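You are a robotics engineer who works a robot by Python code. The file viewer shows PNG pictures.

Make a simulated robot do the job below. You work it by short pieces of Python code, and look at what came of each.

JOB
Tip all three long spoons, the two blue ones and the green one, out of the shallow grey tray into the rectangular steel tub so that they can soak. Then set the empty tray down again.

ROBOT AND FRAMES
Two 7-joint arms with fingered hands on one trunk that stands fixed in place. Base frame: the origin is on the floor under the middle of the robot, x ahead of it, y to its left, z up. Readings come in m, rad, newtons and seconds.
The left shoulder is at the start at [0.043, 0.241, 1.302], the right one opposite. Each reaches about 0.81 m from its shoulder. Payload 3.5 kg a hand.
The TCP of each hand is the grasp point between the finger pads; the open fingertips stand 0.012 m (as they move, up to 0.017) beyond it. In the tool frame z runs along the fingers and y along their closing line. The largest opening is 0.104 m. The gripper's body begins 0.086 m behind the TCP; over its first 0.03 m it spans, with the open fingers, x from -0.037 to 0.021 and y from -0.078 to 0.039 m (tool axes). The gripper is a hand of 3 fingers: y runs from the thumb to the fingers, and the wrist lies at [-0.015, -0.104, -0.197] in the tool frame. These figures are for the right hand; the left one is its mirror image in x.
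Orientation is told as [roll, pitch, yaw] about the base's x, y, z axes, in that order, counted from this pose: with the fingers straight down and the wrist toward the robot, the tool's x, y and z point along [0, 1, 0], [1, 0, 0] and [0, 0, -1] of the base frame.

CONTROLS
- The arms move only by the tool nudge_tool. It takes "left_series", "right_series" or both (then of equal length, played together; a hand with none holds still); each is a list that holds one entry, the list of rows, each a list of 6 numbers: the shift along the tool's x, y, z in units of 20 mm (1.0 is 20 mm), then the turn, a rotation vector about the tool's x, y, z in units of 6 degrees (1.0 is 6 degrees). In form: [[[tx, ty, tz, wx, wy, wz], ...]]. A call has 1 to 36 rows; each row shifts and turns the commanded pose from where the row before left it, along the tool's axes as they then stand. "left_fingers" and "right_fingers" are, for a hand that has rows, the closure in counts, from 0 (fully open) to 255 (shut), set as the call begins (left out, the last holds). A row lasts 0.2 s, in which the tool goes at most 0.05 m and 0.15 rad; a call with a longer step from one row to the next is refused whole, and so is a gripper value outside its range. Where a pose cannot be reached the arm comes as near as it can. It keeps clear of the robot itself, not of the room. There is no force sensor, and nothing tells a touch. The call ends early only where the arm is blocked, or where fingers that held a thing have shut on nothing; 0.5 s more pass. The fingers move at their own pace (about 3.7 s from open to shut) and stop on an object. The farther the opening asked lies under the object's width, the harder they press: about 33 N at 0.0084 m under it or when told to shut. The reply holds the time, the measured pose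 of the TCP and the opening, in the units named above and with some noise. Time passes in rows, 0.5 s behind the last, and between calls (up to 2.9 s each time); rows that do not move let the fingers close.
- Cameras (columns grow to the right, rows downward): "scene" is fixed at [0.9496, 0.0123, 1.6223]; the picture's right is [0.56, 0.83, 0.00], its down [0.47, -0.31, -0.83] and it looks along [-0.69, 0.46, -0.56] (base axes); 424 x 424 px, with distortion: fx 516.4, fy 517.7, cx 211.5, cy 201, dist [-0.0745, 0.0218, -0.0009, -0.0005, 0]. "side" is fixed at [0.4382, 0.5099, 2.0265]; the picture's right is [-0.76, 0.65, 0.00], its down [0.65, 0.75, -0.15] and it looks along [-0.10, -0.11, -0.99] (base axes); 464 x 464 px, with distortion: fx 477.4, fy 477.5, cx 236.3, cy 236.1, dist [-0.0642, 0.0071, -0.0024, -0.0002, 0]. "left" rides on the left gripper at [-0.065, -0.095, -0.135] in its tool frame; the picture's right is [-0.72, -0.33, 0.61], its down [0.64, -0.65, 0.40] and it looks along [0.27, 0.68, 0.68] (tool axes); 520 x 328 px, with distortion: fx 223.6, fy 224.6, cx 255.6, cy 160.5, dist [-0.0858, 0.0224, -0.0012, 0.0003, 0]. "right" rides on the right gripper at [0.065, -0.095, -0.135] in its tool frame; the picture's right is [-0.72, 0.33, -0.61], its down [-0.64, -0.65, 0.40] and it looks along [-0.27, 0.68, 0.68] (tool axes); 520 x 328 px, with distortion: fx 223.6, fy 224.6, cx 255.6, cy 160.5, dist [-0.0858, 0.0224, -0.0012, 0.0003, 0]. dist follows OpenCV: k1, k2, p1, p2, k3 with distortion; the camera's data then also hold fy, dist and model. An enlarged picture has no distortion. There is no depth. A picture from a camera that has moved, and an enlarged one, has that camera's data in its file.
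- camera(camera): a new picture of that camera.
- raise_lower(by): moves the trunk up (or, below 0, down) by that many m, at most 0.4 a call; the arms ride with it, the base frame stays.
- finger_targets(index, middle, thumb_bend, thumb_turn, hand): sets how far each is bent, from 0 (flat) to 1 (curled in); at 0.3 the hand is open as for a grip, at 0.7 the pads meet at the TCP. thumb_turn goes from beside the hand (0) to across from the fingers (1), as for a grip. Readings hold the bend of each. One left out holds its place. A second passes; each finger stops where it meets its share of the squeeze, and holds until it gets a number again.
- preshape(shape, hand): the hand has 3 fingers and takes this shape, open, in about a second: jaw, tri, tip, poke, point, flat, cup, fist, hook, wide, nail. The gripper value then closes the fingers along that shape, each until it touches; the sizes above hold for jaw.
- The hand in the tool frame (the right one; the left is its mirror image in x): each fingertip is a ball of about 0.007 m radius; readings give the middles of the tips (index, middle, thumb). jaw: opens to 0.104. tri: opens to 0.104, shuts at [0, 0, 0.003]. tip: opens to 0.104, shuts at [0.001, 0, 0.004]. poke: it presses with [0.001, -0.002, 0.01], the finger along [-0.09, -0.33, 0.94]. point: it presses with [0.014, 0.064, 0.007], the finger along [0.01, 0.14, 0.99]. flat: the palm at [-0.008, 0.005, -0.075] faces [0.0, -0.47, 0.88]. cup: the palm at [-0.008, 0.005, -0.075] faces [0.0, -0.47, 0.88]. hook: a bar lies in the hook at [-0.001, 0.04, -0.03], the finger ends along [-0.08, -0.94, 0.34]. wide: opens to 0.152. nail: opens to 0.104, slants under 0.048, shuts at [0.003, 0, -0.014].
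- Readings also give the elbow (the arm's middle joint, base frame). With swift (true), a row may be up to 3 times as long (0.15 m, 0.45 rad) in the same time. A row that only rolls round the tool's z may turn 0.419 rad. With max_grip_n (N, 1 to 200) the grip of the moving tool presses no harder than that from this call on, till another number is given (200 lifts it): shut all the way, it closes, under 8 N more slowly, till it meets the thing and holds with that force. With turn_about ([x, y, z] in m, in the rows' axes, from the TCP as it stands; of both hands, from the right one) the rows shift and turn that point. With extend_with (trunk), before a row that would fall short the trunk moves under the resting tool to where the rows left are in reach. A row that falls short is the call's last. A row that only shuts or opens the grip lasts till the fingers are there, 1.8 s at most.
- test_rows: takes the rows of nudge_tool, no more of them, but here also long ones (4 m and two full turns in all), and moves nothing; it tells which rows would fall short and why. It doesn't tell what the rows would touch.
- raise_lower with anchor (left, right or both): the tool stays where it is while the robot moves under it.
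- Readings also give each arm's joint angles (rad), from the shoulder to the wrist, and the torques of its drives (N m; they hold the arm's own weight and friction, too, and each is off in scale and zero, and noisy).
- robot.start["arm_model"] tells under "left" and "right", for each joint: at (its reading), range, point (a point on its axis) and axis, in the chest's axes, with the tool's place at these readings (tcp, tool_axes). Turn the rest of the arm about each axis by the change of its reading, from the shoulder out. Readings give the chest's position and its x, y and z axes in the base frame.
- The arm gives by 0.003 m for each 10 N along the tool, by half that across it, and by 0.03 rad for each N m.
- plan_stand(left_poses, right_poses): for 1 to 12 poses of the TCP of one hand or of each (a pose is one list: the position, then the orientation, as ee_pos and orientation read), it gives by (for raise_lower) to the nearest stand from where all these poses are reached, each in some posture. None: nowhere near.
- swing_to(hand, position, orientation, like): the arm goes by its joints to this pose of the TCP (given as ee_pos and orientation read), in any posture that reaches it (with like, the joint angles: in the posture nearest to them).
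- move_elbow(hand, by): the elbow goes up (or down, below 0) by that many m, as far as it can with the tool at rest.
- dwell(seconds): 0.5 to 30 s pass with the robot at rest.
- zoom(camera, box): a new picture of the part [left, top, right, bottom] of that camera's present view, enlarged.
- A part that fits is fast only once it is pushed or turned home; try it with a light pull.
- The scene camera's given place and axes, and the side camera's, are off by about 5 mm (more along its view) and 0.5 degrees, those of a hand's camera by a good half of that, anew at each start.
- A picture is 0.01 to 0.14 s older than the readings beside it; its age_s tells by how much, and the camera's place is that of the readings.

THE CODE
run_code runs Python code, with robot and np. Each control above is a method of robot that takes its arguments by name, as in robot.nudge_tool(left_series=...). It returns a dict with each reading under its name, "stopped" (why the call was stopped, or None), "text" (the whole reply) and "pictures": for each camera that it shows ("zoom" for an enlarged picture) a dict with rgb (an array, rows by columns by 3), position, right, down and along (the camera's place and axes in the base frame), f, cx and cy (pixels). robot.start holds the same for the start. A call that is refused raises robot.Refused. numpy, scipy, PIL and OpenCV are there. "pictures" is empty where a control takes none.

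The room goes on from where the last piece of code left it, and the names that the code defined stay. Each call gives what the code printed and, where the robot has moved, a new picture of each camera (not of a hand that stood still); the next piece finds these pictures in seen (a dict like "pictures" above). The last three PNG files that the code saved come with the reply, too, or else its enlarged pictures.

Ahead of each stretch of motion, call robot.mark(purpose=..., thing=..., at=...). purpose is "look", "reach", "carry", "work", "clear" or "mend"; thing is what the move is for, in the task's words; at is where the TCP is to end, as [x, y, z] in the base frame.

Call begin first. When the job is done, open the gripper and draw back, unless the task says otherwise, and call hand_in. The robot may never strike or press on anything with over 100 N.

Request:
begin()

```text
The code runs in /workdir/runs/start0.
t: 0.0
left_ee_pos: [0.3732, 0.4284, 1.2369]
left_orientation: [0.001, 0.0, 0.003]
left_opening: 0.1036
left_shape: jaw
left_bend: [0.3, 0.3, 0.3, 0.97]
left_fingertips: [[-0.0066, 0.0569, 0.0028], [0.0107, 0.0589, 0.0048], [0.0, -0.0596, 0.0023]]
left_joint angles: [0.267, 1.333, 0.48, 2.133, 1.401, -1.707, 0.445]
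left_joint torques: [4.86, 10.08, 4.21, -0.85, -0.28, 0.56, 0.05]
left_elbow: [0.0793, 0.5367, 1.2498]
right_ee_pos: [0.4056, 0.0546, 1.2945]
right_orientation: [0.0, -0.001, -0.001]
right_opening: 0.1035
right_shape: jaw
right_bend: [0.3, 0.3, 0.3, 0.97]
right_fingertips: [[0.0056, 0.058, 0.0029], [-0.0113, 0.0589, 0.0043], [0.0003, -0.0586, 0.0019]]
right_joint angles: [2.046, 0.066, -1.339, 1.698, -1.78, 1.81, -1.562]
right_joint torques: [11.0, 1.76, 5.1, -1.71, -0.6, -0.09, -0.04]
right_elbow: [0.3162, -0.2309, 1.4329]
trunk travel left (down, up): [-0.397, 0.357]
chest position: [0.0223, 0.0003, 1.3034]
chest axes: [[0.998, 0.0004, -0.0629], [-0.0004, 1.0, 0.0], [0.0629, 0.0, 0.998]]
at 0 s; pictures: scene, right, left, side
```

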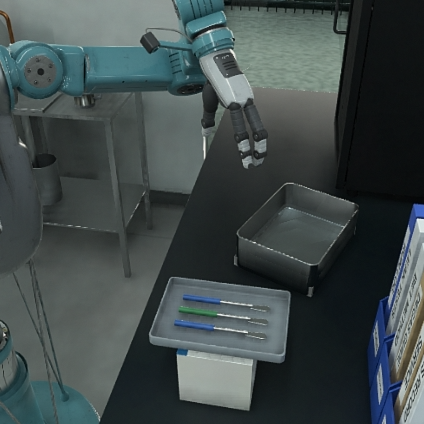

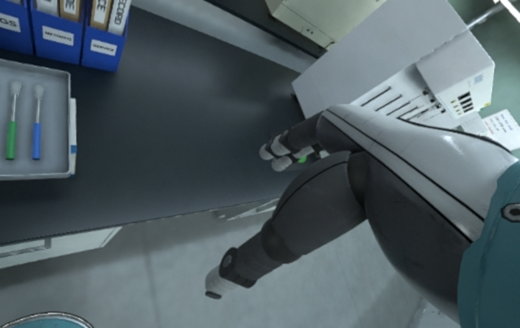

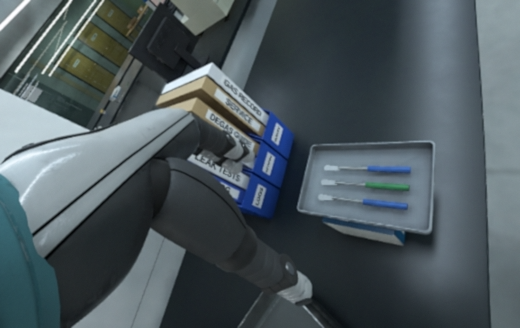

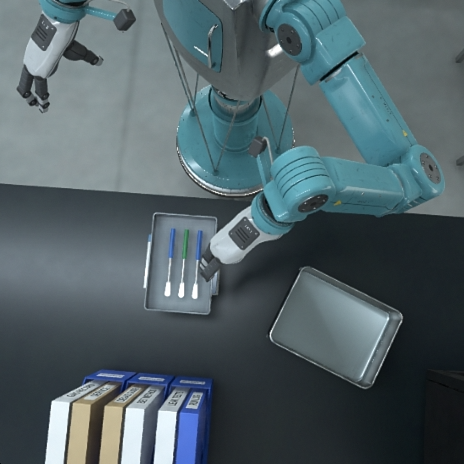

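```python
from PIL import Image
import cv2
print(robot.start.keys())
for k,p in robot.start['pictures'].items():
    print(k,{a:(b if a!='rgb' else b.shape) for a,b in p.items()})
print(robot.start['arm_model'])
z1=robot.zoom(camera='scene',box=[135,255,305,424])
z2=robot.zoom(camera='side',box=[120,200,245,325])
z3=robot.zoom(camera='scene',box=[220,160,370,310])
for i,z in enumerate([z1,z2,z3]):
    p=z['pictures']['zoom']; print({a:(b if a!='rgb' else b.shape) for a,b in p.items()})
```

```text
dict_keys(['stopped', 'text', 't', 'left_ee_pos', 'left_orientation', 'left_opening', 'left_shape', 'left_bend', 'left_fingertips', 'left_joint angles', 'left_joint torques', 'left_elbow', 'right_ee_pos', 'right_orientation', 'right_opening', 'right_shape', 'right_bend', 'right_fingertips', 'right_joint angles', 'right_joint torques', 'right_elbow', 'trunk travel left (down, up)', 'chest position', 'chest axes', 'pictures', 'arm_model'])
scene {'position': array([0.9496, 0.0123, 1.6223]), 'right': array([0.5582, 0.8297, 0.    ]), 'down': array([ 0.4662, -0.3136, -0.8272]), 'along': array([-0.6864,  0.4618, -0.5619]), 'f': 516.4, 'cx': 211.5, 'cy': 201.0, 'fy': 517.7, 'dist': array([-0.0745,  0.0218, -0.0009, -0.0005,  0.    ]), 'model': 'radial', 'age_s': 0.027, 'rgb': (424, 424, 3)}
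right {'position': array([0.3124, 0.1203, 1.4293]), 'right': array([ 0.3281, -0.7194,  0.6122]), 'down': array([-0.6528, -0.6411, -0.4036]), 'along': array([ 0.6829, -0.2672, -0.68  ]), 'f': 223.6, 'cx': 255.6, 'cy': 160.5, 'fy': 224.6, 'dist': array([-0.0858,  0.0224, -0.0012,  0.0003,  0.    ]), 'model': 'radial', 'age_s': 0.033, 'rgb': (328, 520, 3)}
left {'position': array([0.2787, 0.3635, 1.3722]), 'right': array([-0.3251, -0.72  , -0.6132]), 'down': array([-0.654 ,  0.6395, -0.4042]), 'along': array([ 0.6832,  0.2696, -0.6786]), 'f': 223.6, 'cx': 255.6, 'cy': 160.5, 'fy': 224.6, 'dist': array([-0.0858,  0.0224, -0.0012,  0.0003,  0.    ]), 'model': 'radial', 'age_s': 0.035, 'rgb': (328, 520, 3)}
side {'position': array([0.4382, 0.5099, 2.0265]), 'right': array([-0.7572,  0.6532,  0.    ]), 'down': array([ 0.6458,  0.7485, -0.1508]), 'along': array([-0.0985, -0.1142, -0.9886]), 'f': 477.4, 'cx': 236.3, 'cy': 236.1, 'fy': 477.5, 'dist': array([-0.0642,  0.0071, -0.0024, -0.0002,  0.    ]), 'model': 'radial', 'age_s': 0.053, 'rgb': (464, 464, 3)}
{'left': {'at': [0.26669, 1.33343, 0.47979, 2.13279, 1.40202, -1.70676, 0.44506], 'range': [[-1.15192, 2.96706], [-0.40143, 2.56563], [-2.56563, 2.56563], [0.03491, 2.51327], [-2.86234, 2.86234], [-2.00713, 2.00713], [-3.00197, 3.00197]], 'point': [[0.02, 0.1735, 0.0], [0.02, 0.2405, 0.0], [0.0256, 0.3285, -0.0205], [0.0599, 0.5368, -0.0493], [0.1253, 0.5241, 0.0164], [0.2372, 0.4435, 0.1461], [0.273, 0.4435, 0.1044]], 'axis': [[0.0, -1.0, 0.0], [0.9646, 0.0, 0.2636], [-0.062, -0.9719, 0.2269], [0.6726, -0.2087, -0.71], [-0.591, 0.426, -0.685], [-0.3261, -0.9029, -0.2801], [-0.6509, -0.0004, 0.7592]], 'slides': [False, False, False, False, False, False, False], 'tcp': [0.3539, 0.4284, -0.0442], 'tool_axes': [[-0.0008, 1.0, -0.0001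], [0.998, 0.0008, 0.0629], [0.0629, -0.0001, -0.998]]}, 'right': {'at': [2.04553, 0.06562, -1.33849, 1.69821, -1.78058, 1.81008, -1.56172], 'range': [[-1.15192, 2.96706], [-0.40143, 2.56563], [-2.56563, 2.56563], [0.03491, 2.51327], [-2.86234, 2.86234], [-2.00713, 2.00713], [-3.00197, 3.00197]], 'point': [[0.02, -0.1735, 0.0], [0.02, -0.2405, 0.0], [0.1003, -0.2465, 0.0413], [0.2863, -0.2324, 0.1443], [0.297, -0.1442, 0.1736], [0.2666, 0.0397, 0.2066], [0.3024, 0.0397, 0.1648]], 'axis': [[0.0, -1.0, 0.0], [0.4571, 0.0, -0.8894], [0.8875, -0.0656, 0.4561], [-0.4582, -0.2298, 0.8586], [-0.1609, 0.9715, 0.1741], [-0.7595, -0.0093, -0.6504], [0.6504, 0.0, -0.7596]], 'slides': [False, False, False, False, False, False, False], 'tcp': [0.3831, 0.0548, 0.0162], 'tool_axes': [[-0.0001, 1.0, -0.0001], [0.9981, 0.0001, 0.0623], [0.0623, -0.0001, -0.9981]]}}
{'position': array([0.9496, 0.0123, 1.6223]), 'right': array([0.5582, 0.8297, 0.    ]), 'down': array([ 0.4662, -0.3136, -0.8272]), 'along': array([-0.6864,  0.4618, -0.5619]), 'f': 1266.7, 'cx': 190.5, 'cy': -131.8, 'age_s': 0.027, 'rgb': (424, 424, 3)}
{'position': array([0.4382, 0.5099, 2.0265]), 'right': array([-0.7572,  0.6532,  0.    ]), 'down': array([ 0.6458,  0.7485, -0.1508]), 'along': array([-0.0985, -0.1142, -0.9886]), 'f': 1760.5, 'cx': 431.7, 'cy': 133.2, 'age_s': 0.053, 'rgb': (464, 464, 3)}
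{'position': array([0.9496, 0.0123, 1.6223]), 'right': array([0.5582, 0.8297, 0.    ]), 'down': array([ 0.4662, -0.3136, -0.8272]), 'along': array([-0.6864,  0.4618, -0.5619]), 'f': 1443.4, 'cx': -23.9, 'cy': 115.8, 'age_s': 0.027, 'rgb': (424, 424, 3)}
at 0 s; pictures: 002_zoom.png, 003_zoom.png, 004_zoom.png
```

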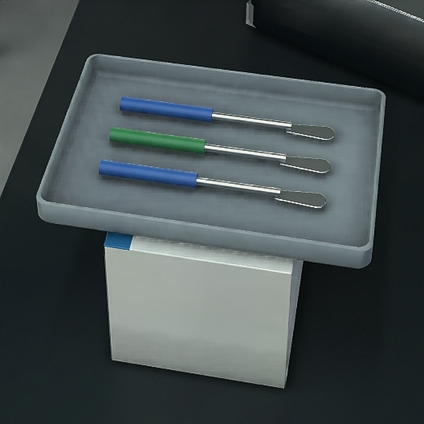

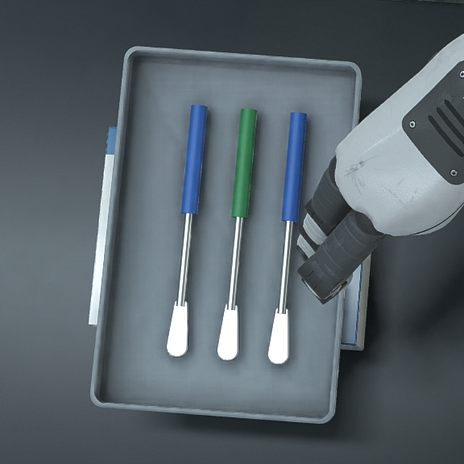

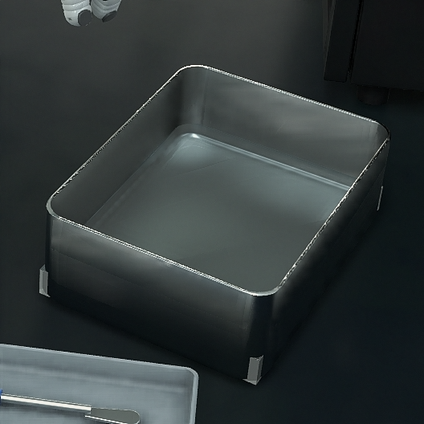

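```python
P1=z1['pictures']['zoom'];P2=z2['pictures']['zoom'];P3=z3['pictures']['zoom']
P4=robot.zoom(camera='side',box=[260,250,415,405])['pictures']['zoom']
P5=robot.zoom(camera='left',box=[280,125,460,255])['pictures']['zoom']
P6=robot.zoom(camera='right',box=[0,45,190,195])['pictures']['zoom']
for p in [P4,P5,P6]:
    print({a:(b if a!='rgb' else b.shape) for a,b in p.items()})
```

```text
{'position': array([0.4382, 0.5099, 2.0265]), 'right': array([-0.7572,  0.6532,  0.    ]), 'down': array([ 0.6458,  0.7485, -0.1508]), 'along': array([-0.0985, -0.1142, -0.9886]), 'f': 1397.1, 'cx': -69.5, 'cy': -40.8, 'age_s': 0.053, 'rgb': (464, 464, 3)}
{'position': array([0.2787, 0.3635, 1.3722]), 'right': array([-0.3251, -0.72  , -0.6132]), 'down': array([-0.654 ,  0.6395, -0.4042]), 'along': array([ 0.6832,  0.2696, -0.6786]), 'f': 527.0, 'cx': -27.9, 'cy': 88.0, 'age_s': 0.035, 'rgb': (327, 520, 3)}
{'position': array([0.3124, 0.1203, 1.4293]), 'right': array([ 0.3281, -0.7194,  0.6122]), 'down': array([-0.6528, -0.6411, -0.4036]), 'along': array([ 0.6829, -0.2672, -0.68  ]), 'f': 450.6, 'cx': 591.2, 'cy': 251.0, 'age_s': 0.033, 'rgb': (327, 520, 3)}
at 0 s; pictures: 005_zoom.png, 006_zoom.png, 007_zoom.png
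```

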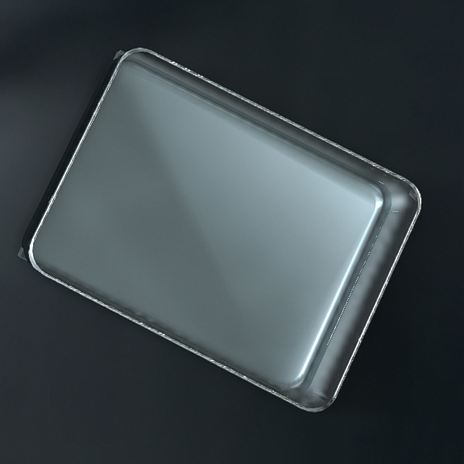

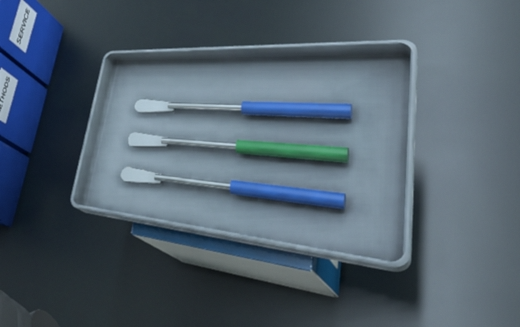

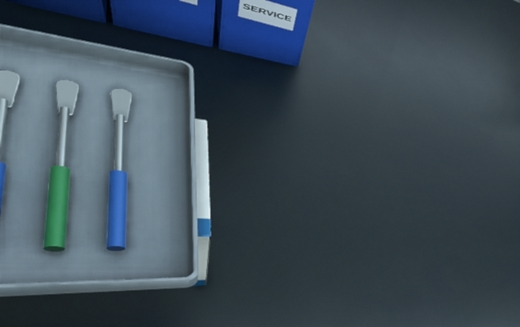

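```python
np.set_printoptions(precision=4,suppress=True,linewidth=160)
def ray(p,uv):
    u,v=uv
    fy=p.get('fy',p['f'])
    if 'dist' in p:
        K=np.array([[p['f'],0,p['cx']],[0,fy,p['cy']],[0,0,1.]])
        x,y=cv2.undistortPoints(np.array([[[u,v]]],float),K,np.array(p['dist'],float))[0,0]
    else:
        x,y=(u-p['cx'])/p['f'],(v-p['cy'])/fy
    d=x*np.array(p['right'])+y*np.array(p['down'])+np.array(p['along'])
    return np.array(p['position']),d/np.linalg.norm(d)
def tri(*obs):
    A=np.zeros((3,3));b=np.zeros(3);rs=[ray(p,uv) for p,uv in obs]
    for o,d in rs:
        M=np.eye(3)-np.outer(d,d);A+=M;b+=M@o
    X=np.linalg.solve(A,b)
    return X,[round(float(np.linalg.norm(np.cross(X-o,d))),4) for o,d in rs]
def onz(p,uv,z):
    o,d=ray(p,uv);return o+d*(z-o[2])/d[2]
def proj(p,X):
    X=np.atleast_2d(X)-p['position']
    c=np.stack([X@p['right'],X@p['down'],X@p['along']],1)
    fy=p.get('fy',p['f'])
    K=np.array([[p['f'],0,p['cx']],[0,fy,p['cy']],[0,0,1.]])
    return cv2.projectPoints(c,np.zeros(3),np.zeros(3),K,np.array(p.get('dist',np.zeros(5)),float))[0][:,0]
print('tray corners')
print('near-right',tri((P1,(38,199)),(P2,(130,48)),(P5,(414,42)),(P6,(195,280))))
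print('far-right',tri((P1,(370,250)),(P2,(92,404)),(P5,(105,53)),(P6,(190,64))))
print('far-left',tri((P1,(384,91)),(P2,(332,420)),(P5,(72,205))))
print('near-left',tri((P1,(89,55)),(P2,(359,65)),(P5,(408,266))))
print('spoons')
print(tri((P1,(100,167)),(P2,(199,105)),(P5,(351,111))),tri((P1,(327,201)),(P2,(176,357)),(P5,(134,105))))
print(tri((P1,(110,135)),(P2,(249,109)),(P5,(348,155))),tri((P1,(331,167)),(P2,(227,360)),(P5,(128,139))))
print(tri((P1,(121,104)),(P2,(299,113)),(P5,(345,201))),tri((P1,(334,134)),(P2,(278,364)),(P5,(121,174))))
print('box')
print(tri((P1,(104,247)),(P2,(108,127))))
print(tri((P1,(292,274)),(P2,(89,324)),(P6,(207,120))))
print('tub')
print(tri((P3,(48,207)),(P4,(128,52))))
print(tri((P3,(268,294)),(P4,(31,262))))
print(tri((P3,(388,132)),(P4,(321,409))))
print(tri((P3,(190,66)),(P4,(418,190))))
print('feet')
print(tri((P3,(41,293)),(P4,(117,51))))
print(tri((P3,(254,384)),(P4,(18,255))))
```

```text
tray corners
near-right (array([0.4363, 0.2354, 0.991 ]), [0.0041, 0.003, 0.0034, 0.001])
far-right (array([0.5867, 0.3851, 0.9916]), [0.0036, 0.0036, 0.0029, 0.0004])
far-left (array([0.4872, 0.4828, 0.9923]), [0.0039, 0.0032, 0.0035])
near-left (array([0.3381, 0.3322, 0.991 ]), [0.0022, 0.0034, 0.0036])
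spoons
(array([0.4269, 0.2876, 0.9809]), [0.0031, 0.0036, 0.0032]) (array([0.5337, 0.3948, 0.9794]), [0.0039, 0.0036, 0.0034])
(array([0.4055, 0.3087, 0.9805]), [0.0026, 0.0034, 0.0031]) (array([0.512 , 0.4158, 0.9788]), [0.004, 0.0038, 0.0036])
(array([0.3842, 0.3301, 0.9807]), [0.0029, 0.0033, 0.0033]) (array([0.4903, 0.4369, 0.9791]), [0.0034, 0.0037, 0.0035])
box
(array([0.4804, 0.2596, 0.9756]), [0.0021, 0.0021])
(array([0.5628, 0.3445, 0.9745]), [0.0031, 0.0023, 0.0016])
tub
(array([0.2631, 0.5398, 0.9521]), [0.0001, 0.0001])
(array([0.4253, 0.611 , 0.9485]), [0.0011, 0.0011])
(array([0.3326, 0.8324, 0.9477]), [0.001, 0.001])
(array([0.1669, 0.763 , 0.9494]), [0.0011, 0.0011])
feet
(array([0.2568, 0.5375, 0.8634]), [0.0024, 0.0024])
(array([0.4284, 0.6074, 0.8655]), [0.0008, 0.0008])
at 0 s; pictures: none, as the robot has not moved
```

```python
P7=robot.zoom(camera='scene',box=[165,40,305,180])['pictures']['zoom']
P8=robot.zoom(camera='side',box=[5,0,140,135])['pictures']['zoom']
P9=robot.zoom(camera='side',box=[180,130,345,295])['pictures']['zoom']
```

```text
at 0 s; pictures: 008_zoom.png, 009_zoom.png, 010_zoom.png
```

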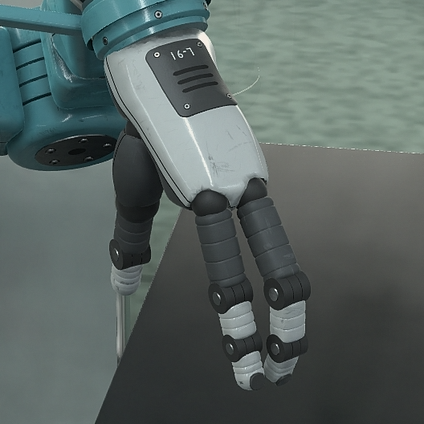

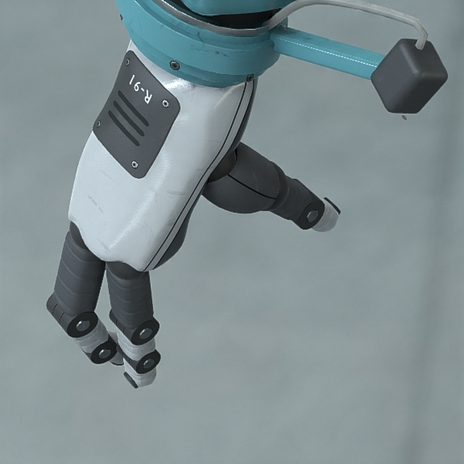

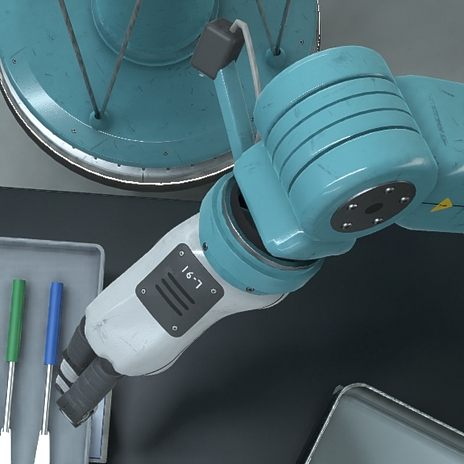

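```python
from scipy.spatial.transform import Rotation as Rot
R0=np.array([[0,1,0],[1,0,0],[0,0,-1.]]).T
def R_of(o): return Rot.from_euler('xyz',o).as_matrix()@R0
def o_of(R): return Rot.from_matrix(R@R0.T).as_euler('xyz')
S=robot.start
pL,RL=np.array(S['left_ee_pos']),R_of(S['left_orientation'])
pR,RR=np.array(S['right_ee_pos']),R_of(S['right_orientation'])
def ontoolx(p,uv,x,pp,RRr):
    o,d=ray(p,uv);o=RRr.T@(o-pp);d=RRr.T@d
    return o+d*(x-o[0])/d[0]
print('tips proj',proj(P7,pL+np.array(S['left_fingertips'])@RL.T), proj(P8,pR+np.array(S['right_fingertips'])@RR.T))
for n,uv,x in [('iMCP',(210,205),-0.014),('iPIP',(215,296),-0.022),('iDIP',(229,348),-0.017),('mPIP',(274,292),0.006),('mDIP',(274,348),0.005),('thIP',(117,262),-0.01)]:
    print(n,ontoolx(P7,uv,x,pL,RL))
for n,uv,x in [('iMCP',(128,268),0.014),('iPIP',(146,332),0.022),('iDIP',(147,363),0.017),('mPIP',(83,326),-0.006),('mDIP',(104,354),-0.005),('thIP',(313,215),0.01),('thMCP',(278,190),0),('thCMC',(215,165),0)]:
    print(n,ontoolx(P8,uv,x,pR,RR))
sc=S['pictures']['scene'];sd=S['pictures']['side']
print('table edge',onz(sd,(0,184),.865),onz(sd,(200,197),.865),onz(sd,(463,217),.865),onz(sc,(101,420),.865),onz(sc,(195,185),.865))
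print('binders', tri((sc,(415,205)),(sd,(206,391))), tri((sc,(381,300)),(sd,(213,380))))
print('black box',onz(sc,(337,193),.865),onz(sc,(420,203),.865),onz(sd,(428,371),.88))
hl=S['pictures']['left']
print(proj(hl,pL+np.array(S['left_fingertips'])@RL.T))
Image.fromarray(hl['rgb']).resize((1040,656),Image.LANCZOS).save('a.png')
Image.fromarray(S['pictures']['right']['rgb']).resize((1040,656),Image.LANCZOS).save('b.png')
```

```text
tips proj [[241.7883 386.1263]
 [271.8188 381.351 ]
 [122.2162 292.0388]] [[148.4083 372.8744]
 [127.4341 350.7114]
 [326.8222 220.6765]]
iMCP [-0.014   0.0368 -0.0877]
iPIP [-0.022   0.0533 -0.0496]
iDIP [-0.017   0.059  -0.0228]
mPIP [ 0.006   0.0626 -0.0476]
mDIP [ 0.005   0.066  -0.0192]
thIP [-0.01   -0.0492 -0.0227]
iMCP [ 0.014   0.0323 -0.0839]
iPIP [ 0.022   0.045  -0.0509]
iDIP [ 0.017   0.0546 -0.0229]
mPIP [-0.006   0.0656 -0.0407]
mDIP [-0.005   0.0678 -0.0151]
thIP [ 0.01   -0.0521 -0.0244]
thMCP [ 0.     -0.0453 -0.0416]
thCMC [-0.     -0.0267 -0.0836]
table edge [ 0.6904 -0.1177  0.865 ] [0.3266 0.242  0.865 ] [-0.1402  0.7116  0.865 ] [0.4487 0.133  0.865 ] [-0.0651  0.6406  0.865 ]
binders (array([0.586 , 0.5947, 1.1904]), [0.0217, 0.0217]) (array([0.5819, 0.598 , 0.9887]), [0.0105, 0.0105])
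black box [0.181  0.9353 0.865 ] [0.3383 1.0838 0.865 ] [0.1917 0.9191 0.88  ]
[[248.6277 154.3699]
 [236.8154 165.3721]
 [298.28   280.6764]]
at 0 s; pictures: a.png, b.png
```

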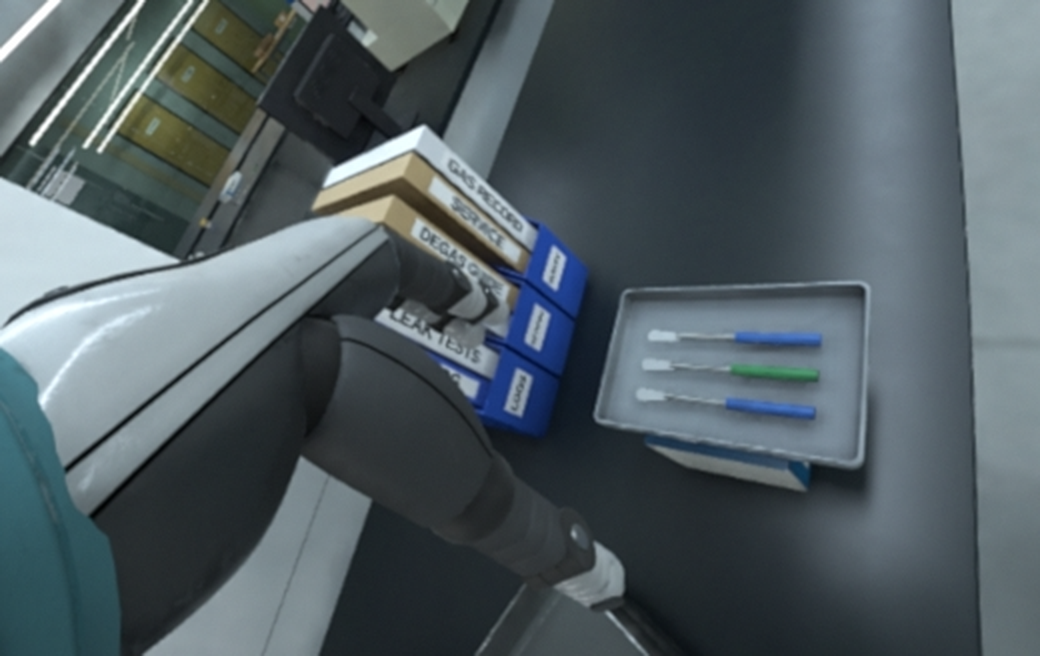

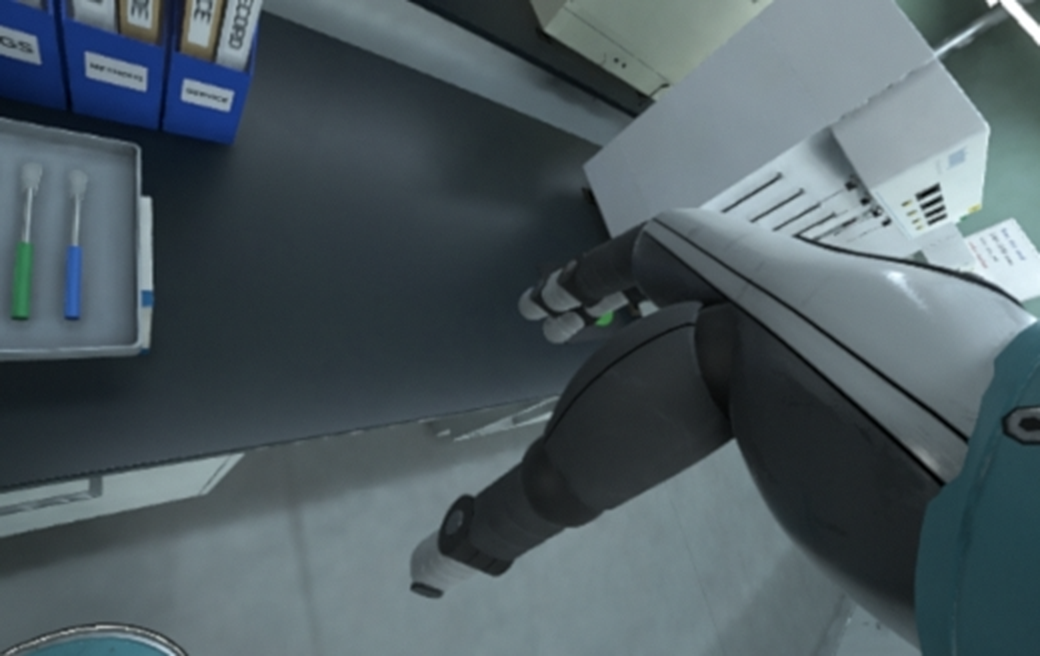

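```python
AM=S['arm_model']['left']
q0=np.array(AM['at']);PT=np.array(AM['point']);AX=np.array(AM['axis']);RNG=np.array(AM['range'])
def fk(q,cp,cR):
    R=np.eye(3);t=np.zeros(3);pts=[]
    for i in range(7):
        pts.append(R@PT[i]+t)
        Ri=Rot.from_rotvec(AX[i]/np.linalg.norm(AX[i])*(q[i]-q0[i])).as_matrix()
        t=R@(PT[i]-Ri@PT[i])+t;R=R@Ri
    p=R@np.array(AM['tcp'])+t;Rt=R@np.array(AM['tool_axes']).T
    return cp+cR@p,cR@Rt,np.array(pts)@cR.T+cp
cp0=np.array(S['chest position']);cR0=np.array(S['chest axes']).T
print(fk(q0,cp0,cR0))
from scipy.optimize import least_squares
def ik(p,R,qi,cp=cp0,cR=cR0,w=0.002):
    def f(q):
        a,b,_=fk(q,cp,cR)
        return np.r_[(a-p)*5,Rot.from_matrix(b@R.T).as_rotvec(),w*(q-qi)]
    r=least_squares(f,np.clip(qi,RNG[:,0]+1e-3,RNG[:,1]-1e-3),bounds=(RNG[:,0],RNG[:,1]))
    return r.x,np.linalg.norm(r.fun[:6])
def trayR(head,roll=0,pitch=0):
    # columns: left, up, forward ; roll>0 left edge down; pitch>0 far end down
    B=np.array([[0,1,0],[0,0,1],[1,0,0.]]).T
    return Rot.from_euler('ZYX',[head,pitch,-roll],degrees=True).as_matrix()@B
def Rx(a): return Rot.from_euler('x',a,degrees=True).as_matrix()
u45=np.array([1,1,0])/2**.5;l45=np.array([-1,1,0])/2**.5;Z=np.array([0,0,1.])
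G=np.array([0.386,0.283,0.975])+0.018*u45
for al in [0,10,20]:
    Rg=trayR(45)@Rx(al)
    print(al,o_of(Rg))
    print(robot.plan_stand(left_poses=[list(G)+list(o_of(Rg))])['text'])
    print(robot.plan_stand(left_poses=[list(G)+list(o_of(Rg)),list(G-0.05*u45)+list(o_of(Rg))])['text'])
rng=np.random.default_rng(0)
Rg=trayR(45)@Rx(10)
for dz in [0,-0.1,-0.2]:
    print('dz',dz)
    for k in range(14):
        q,e=ik(G,Rg,rng.uniform(RNG[:,0],RNG[:,1])*0.5+q0*0.5,cp0+dz*Z)
        if e<2e-3: print(q,fk(q,cp0+dz*Z,cR0)[2][3],fk(q,cp0+dz*Z,cR0)[2][5])
```

```text
(array([0.3725, 0.4288, 1.237 ]), array([[-0.0012,  1.    ,  0.    ],
       [ 1.    ,  0.0012, -0.0001],
       [-0.    , -0.    , -1.    ]]), array([[0.0422, 0.1738, 1.3021],
       [0.0422, 0.2408, 1.3021],
       [0.0464, 0.3288, 1.2813],
       [0.0788, 0.5371, 1.2504],
       [0.1482, 0.5245, 1.3119],
       [0.268 , 0.4439, 1.4343],
       [0.3011, 0.4439, 1.3904]]))
solution.py:74: UserWarning: Gimbal lock detected. Setting third angle to zero since it is not possible to uniquely determine all angles.
0 [ 0.7854 -1.5708  0.    ]
by: -0.1
by: -0.1
10 [ 0.     -1.3963  0.7854]
by: 0.0
by: 0.0
20 [ 0.     -1.2217  0.7854]
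by: 0.0
by: 0.0
dz 0
[-0.1616  0.1326 -0.434   1.5789  1.0461  1.3949 -1.1879] [0.0006 0.2687 1.0033] [0.2378 0.1562 0.9064]
[-0.2365 -0.4014  0.1544  1.5788  0.3113  1.0225 -0.7064] [-0.0131  0.127   1.0268] [0.2378 0.1562 0.9064]
[-0.2365 -0.4014  0.1544  1.5789  0.3113  1.0225 -0.7064] [-0.0131  0.127   1.0268] [0.2378 0.1562 0.9064]
[-0.0762  0.2756 -0.6285  1.5789 -1.9235 -1.5562  1.8781] [0.0242 0.3066 1.0069] [0.2378 0.1563 0.9064]
[-0.0001  0.3614 -0.7723  1.5789 -1.8136 -1.6715  1.8427] [0.0444 0.3287 1.0122] [0.2378 0.1563 0.9064]
[-0.0254  0.3357 -0.7263  1.5789 -1.8475 -1.6351  1.8523] [0.0378 0.3222 1.0103] [0.2378 0.1563 0.9064]
[ 0.1285  0.459  -0.9875  1.5788 -1.6666 -1.8337  1.8145] [0.0763 0.353  1.0227] [0.2378 0.1563 0.9064]
[ 0.2928  0.5304 -1.2383  1.5788 -1.5072 -2.0071  1.8115] [0.1136 0.37   1.0375] [0.2378 0.1563 0.9064]
[ 0.2927  0.5304 -1.2383  1.5788 -1.5072 -2.0071  1.8115] [0.1136 0.37   1.0375] [0.2378 0.1563 0.9064]
[-0.2318 -0.088  -0.1835  1.5789  0.7715  1.198  -1.029 ] [-0.0179  0.209   1.0069] [0.2378 0.1562 0.9064]
[ 0.2905  0.5297 -1.2349  1.5788 -1.5093 -2.0049  1.8114] [0.1131 0.3699 1.0373] [0.2378 0.1563 0.9064]
[ 0.2928  0.5304 -1.2383  1.5788 -1.5072 -2.0071  1.8115] [0.1136 0.37   1.0375] [0.2378 0.1563 0.9064]
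[-0.07    0.2836 -0.6408  1.5789 -1.9136 -1.5663  1.8744] [0.0259 0.3087 1.0073] [0.2378 0.1563 0.9064]
[-0.2365 -0.4014  0.1544  1.5789  0.3113  1.0225 -0.7064] [-0.0131  0.127   1.0268] [0.2378 0.1562 0.9064]
dz -0.1
[ 0.2424  0.6257 -1.077   1.9894 -1.6005 -1.88    1.4809] [0.1017 0.397  0.9494] [0.2378 0.1563 0.9064]
[-0.3186 -0.2045 -0.143   1.9896  0.7612  0.8938 -1.2378] [-0.0411  0.1755  0.9182] [0.2378 0.1562 0.9064]
[ 0.2597  0.633  -1.0986  1.9894 -1.5909 -1.8968  1.4805] [0.1054 0.3987 0.9513] [0.2378 0.1563 0.9064]
[ 0.1149  0.557  -0.9138  1.9895 -1.6762 -1.7451  1.4903] [0.0735 0.381  0.9353] [0.2378 0.1563 0.9064]
[ 0.379   0.673  -1.2462  1.9894 -1.5267 -2.0071  1.4819] [0.1294 0.4076 0.9647] [0.2378 0.1563 0.9064]
[-0.3248 -0.2521 -0.1094  1.9896  0.6997  0.8595 -1.1879] [-0.0415  0.1625  0.9217] [0.2378 0.1562 0.9064]
[-0.0598  0.4041 -0.6734  1.9895 -1.8089 -1.5152  1.5302] [0.0296 0.3429 0.9171] [0.2378 0.1563 0.9064]
[-0.3337 -0.4014 -0.0031  1.9896  0.4811  0.7699 -1.0047] [-0.0385  0.1228  0.935 ] [0.2378 0.1562 0.9064]
[-0.3324 -0.349  -0.0409  1.9896  0.5625  0.7979 -1.0739] [-0.0403  0.1365  0.9299] [0.2378 0.1562 0.9064]
[-0.3337 -0.4014 -0.0031  1.9896  0.4811  0.7699 -1.0047] [-0.0385  0.1228  0.935 ] [0.2378 0.1562 0.9064]
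[ 0.3791  0.673  -1.2463  1.9894 -1.5267 -2.0071  1.4819] [0.1294 0.4076 0.9647] [0.2378 0.1563 0.9064]
[-0.3337 -0.4014 -0.0031  1.9896  0.4811  0.7699 -1.0047] [-0.0385  0.1228  0.935 ] [0.2378 0.1562 0.9064]
[-0.1441  0.2903 -0.5436  1.9895 -1.9    -1.3725  1.5721] [0.0059 0.3129 0.9101] [0.2378 0.1563 0.9064]
dz -0.2
[-0.0253  0.3575 -0.5882  2.3026 -1.7229 -1.3515  1.1861] [0.0405 0.3314 0.813 ] [0.2378 0.1563 0.9064]
[ 0.1662  0.561  -0.8175  2.3025 -1.6175 -1.6341  1.1579] [0.0891 0.3836 0.839 ] [0.2378 0.1563 0.9064]
[ 0.1803  0.572  -0.8338  2.3025 -1.6113 -1.6514  1.1572] [0.0923 0.3862 0.8411] [0.2378 0.1563 0.9064]
[ 0.4253  0.707  -1.1094  2.3025 -1.5187 -1.9057  1.1587] [0.1412 0.4172 0.8766] [0.2378 0.1563 0.9064]
[ 0.1267  0.5278 -0.7716  2.3025 -1.6356 -1.5836  1.1608] [0.0799 0.3754 0.8333] [0.2378 0.1563 0.9064]
[ 0.4612  0.7198 -1.149   2.3025 -1.5065 -1.9376  1.1607] [0.1476 0.42   0.8817] [0.2378 0.1563 0.9064]
[-0.3029 -0.4014 -0.1333  2.3027  0.7923  0.5624 -1.4923] [-0.03    0.1194  0.8341] [0.2378 0.1562 0.9064]
[ 0.5428  0.7439 -1.2386  2.3025 -1.479  -2.0071  1.1665] [0.1613 0.4251 0.8932] [0.2378 0.1563 0.9064]
[ 0.3926  0.694  -1.0731  2.3025 -1.5301 -1.8756  1.1572] [0.1353 0.4144 0.8719] [0.2378 0.1563 0.9064]
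[-0.2803 -0.273  -0.1959  2.3028  0.9679  0.6698 -1.6455] [-0.0285  0.154   0.8206] [0.2378 0.1562 0.9064]
[-0.0865  0.2622 -0.5095  2.3026 -1.7719 -1.234   1.2079] [0.023  0.3054 0.8067] [0.2378 0.1563 0.9064]
[-0.2823 -0.2828 -0.1911  2.3028  0.9563  0.6611 -1.6357] [-0.0288  0.1513  0.8215] [0.2378 0.1562 0.9064]
[ 0.4196  0.7048 -1.103   2.3025 -1.5207 -1.9004  1.1584] [0.1402 0.4168 0.8758] [0.2378 0.1563 0.9064]
at 0 s; pictures: scene, side
```

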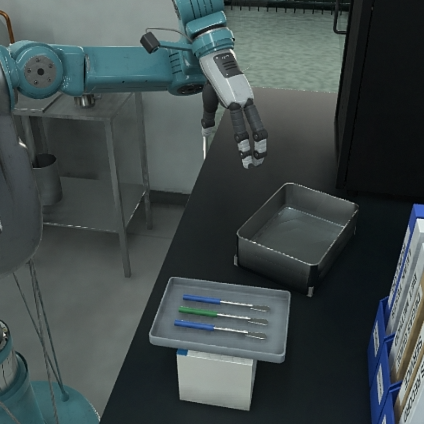

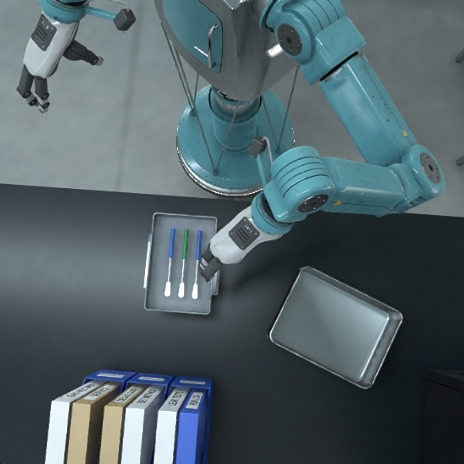

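```python
def sl(X): X=np.array(X);return np.array([X@u45,X@l45,X[2]])
def xyz(s,l,z): return s*u45+l*l45+z*Z
print('tray edges side', [sl(onz(P2,uv,.991)) for uv in [(160,48),(330,61),(123,80),(91,380),(120,409),(310,423),(361,90),(337,400)]])
print('tray edges scene', [sl(onz(P1,uv,.991)) for uv in [(82,68),(41,187),(60,206),(350,249),(374,230),(385,105),(110,55),(365,87)]])
print('tray edges left', [sl(onz(P5,uv,.991)) for uv in [(417,60),(413,245),(390,40),(125,50),(101,65),(73,190),(90,210),(385,266)]])
print('tray edges right', [sl(onz(P6,uv,.991)) for uv in [(10,289),(180,283),(197,260),(193,80),(175,59),(10,28)]])
print('box',sl([0.4804,0.2596,0.9756]),sl([0.5628,0.3445,0.9745]), sl(onz(P1,(112,359),.865)),sl(onz(P1,(284,388),.865)),sl(onz(P5,(338,296),.865)),sl(onz(P5,(181,263),.865)),sl(onz(P5,(131,234),.973)),sl(onz(P5,(311,271),.973)),sl(onz(P2,(364,350),.865)))
T=[onz(P4,uv,.949) for uv in [(160,56),(400,176),(417,217),(336,394),(295,405),(45,275),(31,243),(118,64)]]
print(np.array(T))
for i in range(0,8,2):
    d=T[i+1]-T[i];print(np.degrees(np.arctan2(d[1],d[0])))
th=np.radians(112.8);tu=np.array([np.cos(th),np.sin(th),0]);tl=np.array([-np.sin(th),np.cos(th),0])
print(np.array(T)@tu,np.array(T)@tl)
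T2=np.array([onz(P3,uv,.949) for uv in [(55,192),(175,73),(210,67),(375,119),(386,142),(282,283),(245,291),(58,217)]])
print(T2@tu,T2@tl)
for uv in [(212,381),(85,375)]: print('binder holder',sl(onz(sd,uv,.99)))
for uv in [(205,392),(197,412),(52,402)]: print('binder top',sl(onz(sd,uv,1.15)))
print(sl(onz(P6,(298,66),.865)),sl(onz(hl,(271,218),.865)))
Pa=robot.zoom(camera='scene',box=[140,310,215,385])['pictures']['zoom']
Pb=robot.zoom(camera='scene',box=[230,305,305,380])['pictures']['zoom']
Pc=robot.zoom(camera='side',box=[143,195,223,275])['pictures']['zoom']
```

```text
tray edges side [array([ 0.4733, -0.1271,  0.991 ]), array([ 0.4737, -0.0249,  0.991 ]), array([ 0.4944, -0.1473,  0.991 ]), array([ 0.6725, -0.1482,  0.991 ]), array([ 0.6879, -0.1297,  0.991 ]), array([ 0.6878, -0.0189,  0.991 ]), array([ 0.4899, -0.005 ,  0.991 ]), array([ 0.6734, -0.0043,  0.991 ])]
tray edges scene [array([ 0.4742, -0.0168,  0.991 ]), array([ 0.4773, -0.1295,  0.991 ]), array([ 0.4937, -0.1423,  0.991 ]), array([ 0.678 , -0.1407,  0.991 ]), array([ 0.6914, -0.1232,  0.991 ]), array([ 0.6908, -0.0123,  0.991 ]), array([0.4907, 0.0004, 0.991 ]), array([0.6757, 0.0029, 0.991 ])]
tray edges left [array([ 0.4705, -0.1272,  0.991 ]), array([ 0.4693, -0.0137,  0.991 ]), array([ 0.4841, -0.1418,  0.991 ]), array([ 0.6661, -0.1425,  0.991 ]), array([ 0.686 , -0.1284,  0.991 ]), array([ 0.6853, -0.0137,  0.991 ]), array([ 0.6662, -0.0001,  0.991 ]), array([0.481 , 0.0004, 0.991 ])]
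tray edges right [array([ 0.4732, -0.053 ,  0.991 ]), array([ 0.4725, -0.1342,  0.991 ]), array([ 0.4914, -0.1443,  0.991 ]), array([ 0.6695, -0.1442,  0.991 ]), array([ 0.6895, -0.1322,  0.991 ]), array([ 0.6869, -0.0394,  0.991 ])]
box [ 0.5233 -0.1561  0.9756] [ 0.6416 -0.1544  0.9745] [ 0.5276 -0.1596  0.865 ] [ 0.6448 -0.1588  0.865 ] [0.5169 0.0097 0.865 ] [0.6354 0.0122 0.865 ] [0.6375 0.0095 0.973 ] [0.5182 0.0092 0.973 ] [0.6402 0.004  0.865 ]
[[0.2461 0.5584 0.949 ]
 [0.1691 0.7457 0.949 ]
 [0.1806 0.7764 0.949 ]
 [0.3162 0.8307 0.949 ]
 [0.3447 0.8166 0.949 ]
 [0.4228 0.6242 0.949 ]
 [0.4152 0.5996 0.949 ]
 [0.2748 0.5418 0.949 ]]
112.34114063104312
21.846343068096857
-67.88278055957454
-157.63494565635412
[0.4194 0.6219 0.6457 0.6433 0.6192 0.4116 0.3918 0.393 ] [-0.4432 -0.4449 -0.4673 -0.6134 -0.6342 -0.6317 -0.6151 -0.4632]
[0.4182 0.6222 0.6477 0.6493 0.6225 0.4148 0.3925 0.3927] [-0.4445 -0.4445 -0.4656 -0.6149 -0.6342 -0.6336 -0.6152 -0.4623]
binder holder [0.8257 0.0106 0.99  ]
binder holder [ 0.8353 -0.2602  0.99  ]
binder top [0.8219 0.0059 1.15  ]
binder top [ 0.8577 -0.0055  1.15  ]
binder top [ 0.8625 -0.267   1.15  ]
[ 0.8313 -0.2553  0.865 ] [0.8351 0.0132 0.865 ]
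at 0 s; pictures: 018_zoom.png, 019_zoom.png, 020_zoom.png
```

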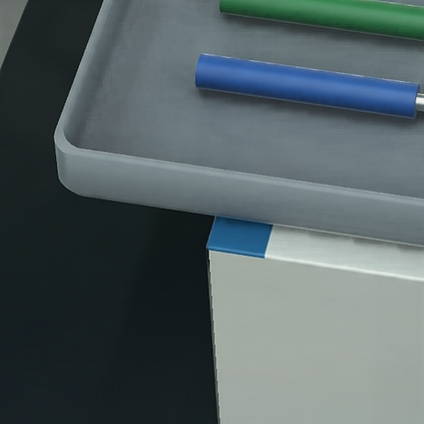

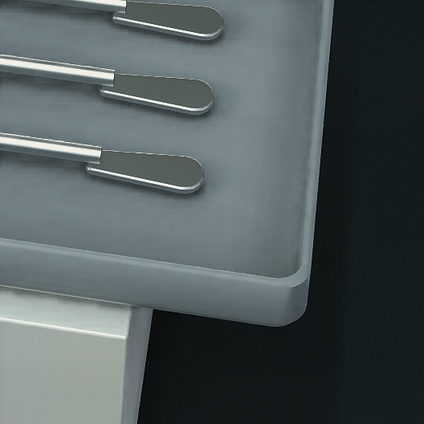

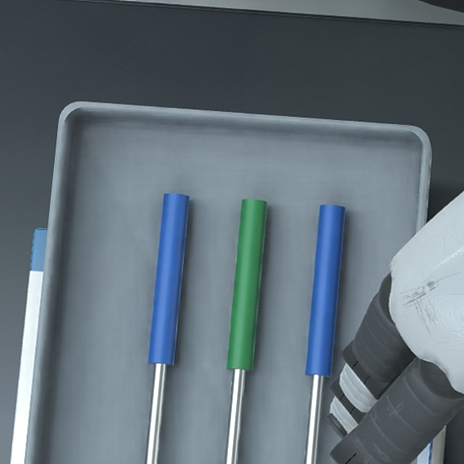

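```python
from scipy.spatial.transform import Slerp
def rows_from(p,R,poses):
    rows=[]
    for p2,R2 in poses:
        rows.append([float(x) for x in np.r_[R.T@(p2-p)/0.02,Rot.from_matrix(R.T@R2).as_rotvec(degrees=True)/6]])
        p,R=p2,R2
    return rows
def sm(t): return 3*t*t-2*t**3
def bez(P,t):
    P=[np.array(x,float) for x in P]
    while len(P)>1: P=[(1-t)*a+t*b for a,b in zip(P,P[1:])]
    return P[0]
def slerp(Ra,Rb,t): return Ra@Rot.from_rotvec(t*Rot.from_matrix(Ra.T@Rb).as_rotvec()).as_matrix()
TUB=0.519*tu-0.5385*tl+0.949*Z
al=8
Rg=trayR(45)@Rx(al)
pre=xyz(0.440,-0.073,0.985);G=xyz(0.4895,-0.073,0.976)
TC=xyz(0.580,-0.072,0.973) # tray underside centre
g_in=trayR(45).T@(G-TC)
LIP=np.array([0.0715,0.018,0])
def tray_pose(lip,head,roll,pitch=0):
    Rt=trayR(head,roll,pitch); c=lip-Rt@LIP
    return c+Rt@g_in,Rt@Rx(al)
def approach(n):
    return [(bez([pL,xyz(0.44,-0.02,1.17),xyz(0.42,-0.073,1.03),pre],sm(t)),slerp(RL,Rg,sm(t))) for t in np.arange(1,n+1)/n]
for head in [70,85,100]:
    poses=approach(12)+[(G,Rg),(G+0.08*Z,Rg)]
    poses+=[tray_pose(TUB+0.14*Z,head,0)]+[tray_pose(TUB+h*Z,head,r) for r,h in [(30,.10),(60,.05),(90,.025),(115,.02),(135,.02)]]
    r=robot.test_rows(left_series=[rows_from(pL,RL,poses)])
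    print(head,r['text'])
q=q0.copy()
for p,R in poses:
    q,e=ik(p,R,q);pts=fk(q,cp0,cR0)[2];print(q,round(e,4),pts[3],pts[5])
```

```text
70 left hand would fall short: row 3, 4, 5, 6, 7, 8, 9, 10, 11, 12, 13, 14, 15, 16, 17, 18, 19, 20 (row 3: joint 4 at its end (1 is at the shoulder); short by 0.011 m and 0.035 rad; another posture of the arm reaches the last pose; with extend_with the robot looks for a place from which the rows are in reach)
left fingertips at the last pose, as now bent (base frame): [[0.188, 0.642, 0.995], [0.2, 0.639, 0.982], [0.263, 0.596, 1.072]]
85 left hand would fall short: row 3, 4, 5, 6, 7, 8, 9, 10, 11, 12, 13, 14, 15, 16, 17, 18, 19, 20 (row 3: joint 4 at its end (1 is at the shoulder); short by 0.011 m and 0.035 rad; another posture of the arm reaches the last pose; with extend_with the robot looks for a place from which the rows are in reach)
left fingertips at the last pose, as now bent (base frame): [[0.204, 0.615, 0.995], [0.215, 0.616, 0.982], [0.288, 0.591, 1.072]]
100 left hand would fall short: row 3, 4, 5, 6, 7, 8, 9, 10, 11, 12, 13, 14, 15, 16, 17, 18, 19 (row 3: joint 4 at its end (1 is at the shoulder); short by 0.011 m and 0.035 rad; another posture of the arm reaches the last pose; with extend_with the robot looks for a place from which the rows are in reach)
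left fingertips at the last pose, as now bent (base frame): [[0.226, 0.594, 0.995], [0.237, 0.597, 0.982], [0.313, 0.592, 1.072]]
[ 0.2507  1.301   0.5007  2.1956  1.3599 -1.7185  0.4852] 0.0 [0.0794 0.5352 1.2409] [0.2606 0.4319 1.4274]
[ 0.2032  1.2193  0.5434  2.3578  1.2478 -1.7448  0.5784] 0.0 [0.079  0.5291 1.2165] [0.2396 0.4018 1.4071]
[ 0.2566  1.0865  0.458   2.5133  1.07   -1.8209  0.6503] 0.0572 [0.0922 0.5137 1.1803] [0.224  0.3679 1.3795]
[ 0.2528  1.2511  0.2298  2.5133  0.9879 -1.6457  0.8515] 0.2742 [0.0862 0.5292 1.2204] [0.245  0.3449 1.3588]
[ 1.3901  1.0922 -1.3388  2.5133  0.5675 -1.9577  1.427 ] 0.4506 [0.2025 0.4958 1.269 ] [0.2765 0.2271 1.295 ]
[ 0.344   0.8162 -1.1909  2.5133 -1.0334 -1.9504  1.1837] 0.2755 [0.115  0.4423 1.0879] [0.1771 0.1717 1.1229]
[ 0.2633  0.8364 -1.2495  2.5133 -1.1754 -1.9191  1.2633] 0.017 [0.0952 0.4465 1.086 ] [0.1515 0.1731 1.1057]
[ 0.2482  0.7257 -1.3153  2.26   -1.3807 -1.9475  1.3825] 0.0 [0.0942 0.4202 1.0636] [0.1584 0.1488 1.0413]
[ 0.2528  0.6263 -1.3371  2.0092 -1.5054 -2.0002  1.5038] 0.0 [0.0978 0.395  1.0473] [0.1723 0.1327 0.9843]
[ 0.2133  0.5374 -1.2733  1.8059 -1.6095 -2.0071  1.6048] 0.0 [0.0913 0.3717 1.0333] [0.1874 0.1249 0.9427]
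[ 0.1843  0.4746 -1.2092  1.671  -1.6815 -2.0071  1.6784] 0.0 [0.0861 0.3548 1.0249] [0.1991 0.1223 0.9176]
[ 0.1745  0.451  -1.1827  1.6223 -1.7083 -2.0071  1.7066] 0.0 [0.0844 0.3484 1.022 ] [0.2036 0.1218 0.909 ]
[ 0.2191  0.4935 -1.1272  1.5468 -1.6091 -1.9409  1.8201] 0.0 [0.0975 0.3609 1.0295] [0.2386 0.1568 0.9   ]
[ 0.2403  0.6057 -1.1018  1.8906 -1.6298 -1.9021  1.5547] 0.0 [0.1012 0.3915 1.046 ] [0.2386 0.1568 0.98  ]
[ 0.3867  0.7275 -0.5429  1.2838 -1.2024 -2.0071  1.6296] 0.0 [0.1402 0.4304 1.087 ] [0.4039 0.4012 0.998 ]
[ 0.4608  0.5123 -0.263   1.0708 -1.4003 -2.0071  2.133 ] 0.0 [0.171  0.3822 1.0671] [0.4411 0.4078 0.9989]
[ 0.4934  0.3604  0.0073  1.008  -1.4707 -2.0071  2.6698] 0.0 [0.186  0.3474 1.0577] [0.4533 0.4099 1.0032]
[ 0.4309  0.165   0.3487  1.2812 -1.5708 -1.8596  3.002 ] 0.0363 [0.1738 0.3    1.0357] [0.4333 0.4049 1.0383]
[ 0.4403 -0.1076  0.6656  1.7089 -1.5708 -1.558   3.002 ] 0.2129 [0.1744 0.2261 1.0299] [0.382  0.3989 1.1029]
[ 0.7228 -0.4014  1.1649  1.9738 -1.4935 -1.0301  3.002 ] 0.293 [0.2277 0.1473 1.0816] [0.3231 0.4058 1.1307]
at 0 s; pictures: scene, side
```

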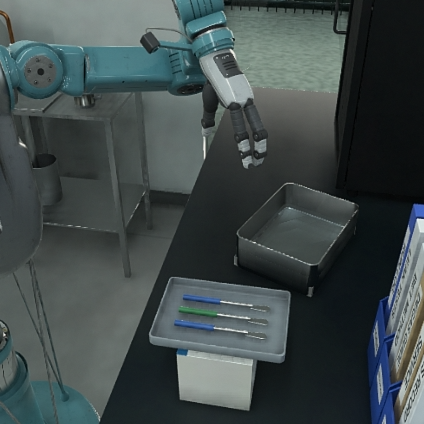

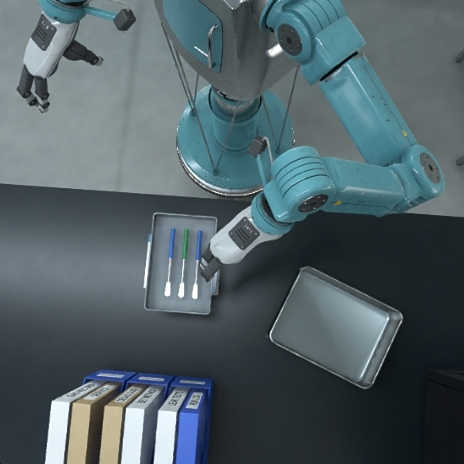

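```python
from scipy.optimize import minimize
WR=np.array([0.015,-0.104,-0.197]);SH=np.array([0.042,0.241,1.302])
HP=np.array([[0,-0.06,0.003,.008],[0,-0.05,-0.025,.01],[0,-0.045,-0.06,.015],[0,-0.05,-0.10,.03],[0,0.06,0.003,.018],[0,0,0.004,.01],[0,-0.03,0.008,.008],[-0.065,-0.095,-0.135,.025],[0.015,-0.104,-0.197,.06],[0.015,-0.06,-0.145,.045]])
def boxd(P,lo,hi):
    d=np.maximum(np.array(lo)-P,P-np.array(hi));return np.linalg.norm(np.maximum(d,0),axis=1)+np.minimum(d.max(1),0)
SL=np.stack([u45,l45,Z],1);TL=np.stack([tu,tl,Z],1)
def clear(p,R):
    P=p+HP[:,:3]@R.T
    return {k:float((boxd(P@M,lo,hi)-HP[:,3]).min()) for k,(M,lo,hi) in dict(tray=(SL,[.4725,-.1435,.973],[.688,0,.991]),box=(SL,[.521,-.155,.86],[.64,.011,.973]),table=(SL,[.402,-2,0],[2,2,.865]),tub=(TL,[.392,-.633,.86],[.646,-.444,.949]),bind=(SL,[.82,-.3,.8],[1.2,.02,1.2])).items()}
pre=xyz(0.442,-0.073,0.986)
def appr(x,ts):
    return [(bez([pL,x[:3],x[3:6],pre],t),slerp(RL,Rg,float(bez([[0],[x[6]],[x[7]],[1]],t)[0]))) for t in ts]
def cost(x):
    ps=appr(x,np.linspace(0,1,25));c=0
    P=np.array([p for p,R in ps]);W=np.array([p+R@WR for p,R in ps])
    c+=25*(np.diff(P,axis=0)**2).sum()+25*(np.diff(W,axis=0)**2).sum()+0.15*((x[6]-1/3)**2+(x[7]-2/3)**2)
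    c+=300*(np.maximum(0.262-np.linalg.norm(W-SH,axis=1),0)**2).sum()+300*(np.maximum(0.2-W[:,0],0)**2).sum()
    c+=300*sum(max(0.03-clear(p,R)['tray'],0)**2 for p,R in ps[:-1])
    return c
x0=np.r_[xyz(.55,0,1.13),xyz(.44,-.07,1.08),.3,.6]
xo=minimize(cost,x0,method='BFGS').x;print(sl(xo[:3]),sl(xo[3:6]),xo[6:])
n=18
A=appr(xo,sm(np.arange(1,n+1)/n))
q=q0.copy()
for p,R in A:
    q,e=ik(p,R,q);print(sl(p),q,round(e,4),round(min(clear(p,R).values()),3))
LIP=np.array([-0.0715,0.018,0])
for head in [80,95,110]:
    poses=A+[(G,Rg),(G+0.08*Z,Rg)]
    poses+=[tray_pose(TUB+0.14*Z,head,0)]+[tray_pose(TUB+h*Z,head,-r) for r,h in [(30,.08),(60,.04),(90,.02),(115,.02),(135,.02)]]
    r=robot.test_rows(left_series=[rows_from(pL,RL,poses)])
    print(head,r['text'])
```

```text
[ 0.7439 -0.1293  1.075 ] [ 0.3834 -0.1199  1.1476] [0.5429 0.7955]
[0.5714 0.0346 1.2326] [ 0.2606  1.3293  0.461   2.1427  1.3662 -1.6776  0.4561] 0.0 0.19
[0.5832 0.0223 1.2211] [ 0.2418  1.3066  0.4216  2.1695  1.2658 -1.6108  0.4813] 0.0 0.176
[0.5977 0.0045 1.2046] [ 0.2217  1.2734  0.3497  2.2113  1.1046 -1.5189  0.5367] 0.0 0.159
[ 0.6101 -0.0165  1.1859] [ 0.2188  1.2232  0.2365  2.2639  0.8791 -1.4363  0.6256] 0.0 0.146
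[ 0.6161 -0.0382  1.1672] [ 0.2322  1.1356  0.096   2.3207  0.5902 -1.3994  0.7217] 0.0 0.14
[ 0.6128 -0.0585  1.1501] [ 0.2317  1.0189 -0.0488  2.3726  0.2579 -1.3984  0.8023] 0.0 0.119
[ 0.5995 -0.0758  1.1353] [ 0.2101  0.8929 -0.1986  2.4089 -0.0979 -1.4096  0.867 ] 0.0 0.098
[ 0.5773 -0.089   1.1227] [ 0.1725  0.7715 -0.354   2.4198 -0.4594 -1.4196  0.927 ] 0.0 0.08
[ 0.5488 -0.0977  1.1113] [ 0.1269  0.6657 -0.5075  2.3991 -0.8059 -1.4299  0.9981] 0.0 0.064
[ 0.5179 -0.102   1.1   ] [ 0.0825  0.5818 -0.6475  2.3464 -1.115  -1.4529  1.0866] 0.0 0.049
[ 0.4886 -0.1023  1.0874] [ 0.0452  0.519  -0.7624  2.2666 -1.3693 -1.4957  1.1861] 0.0 0.034
[ 0.4642 -0.0995  1.0726] [ 0.0173  0.4733 -0.8457  2.1674 -1.5622 -1.5544  1.2888] 0.0 0.029
[ 0.4471 -0.0946  1.0556] [-0.0009  0.4407 -0.8982  2.0563 -1.6969 -1.62    1.3909] 0.0 0.033
[ 0.4379 -0.0887  1.0369] [-0.0092  0.4169 -0.9257  1.9401 -1.7819 -1.684   1.491 ] 0.0 0.029
[ 0.4355 -0.0828  1.0182] [-0.0086  0.3984 -0.9359  1.8264 -1.8289 -1.7397  1.5858] 0.0 0.027
[ 0.4374 -0.0777  1.0018] [-0.0021  0.3834 -0.9364  1.7258 -1.85   -1.7823  1.6681] 0.0 0.023
[ 0.4405 -0.0742  0.9903] [ 0.0055  0.3724 -0.9336  1.6535 -1.8568 -1.8091  1.7264] 0.0 0.018
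[ 0.442 -0.073  0.986] [ 0.0089  0.3681 -0.9321  1.6263 -1.8579 -1.8184  1.7483] 0.0 0.017
80 every row is in reach
left fingertips at the last pose, as now bent (base frame): [[0.356, 0.596, 0.984], [0.368, 0.595, 0.996], [0.276, 0.592, 1.071]]
95 every row is in reach
left fingertips at the last pose, as now bent (base frame): [[0.378, 0.614, 0.985], [0.39, 0.617, 0.996], [0.302, 0.591, 1.071]]
110 every row is in reach
left fingertips at the last pose, as now bent (base frame): [[0.394, 0.638, 0.985], [0.405, 0.643, 0.996], [0.326, 0.596, 1.071]]
at 0 s; pictures: scene, side
```

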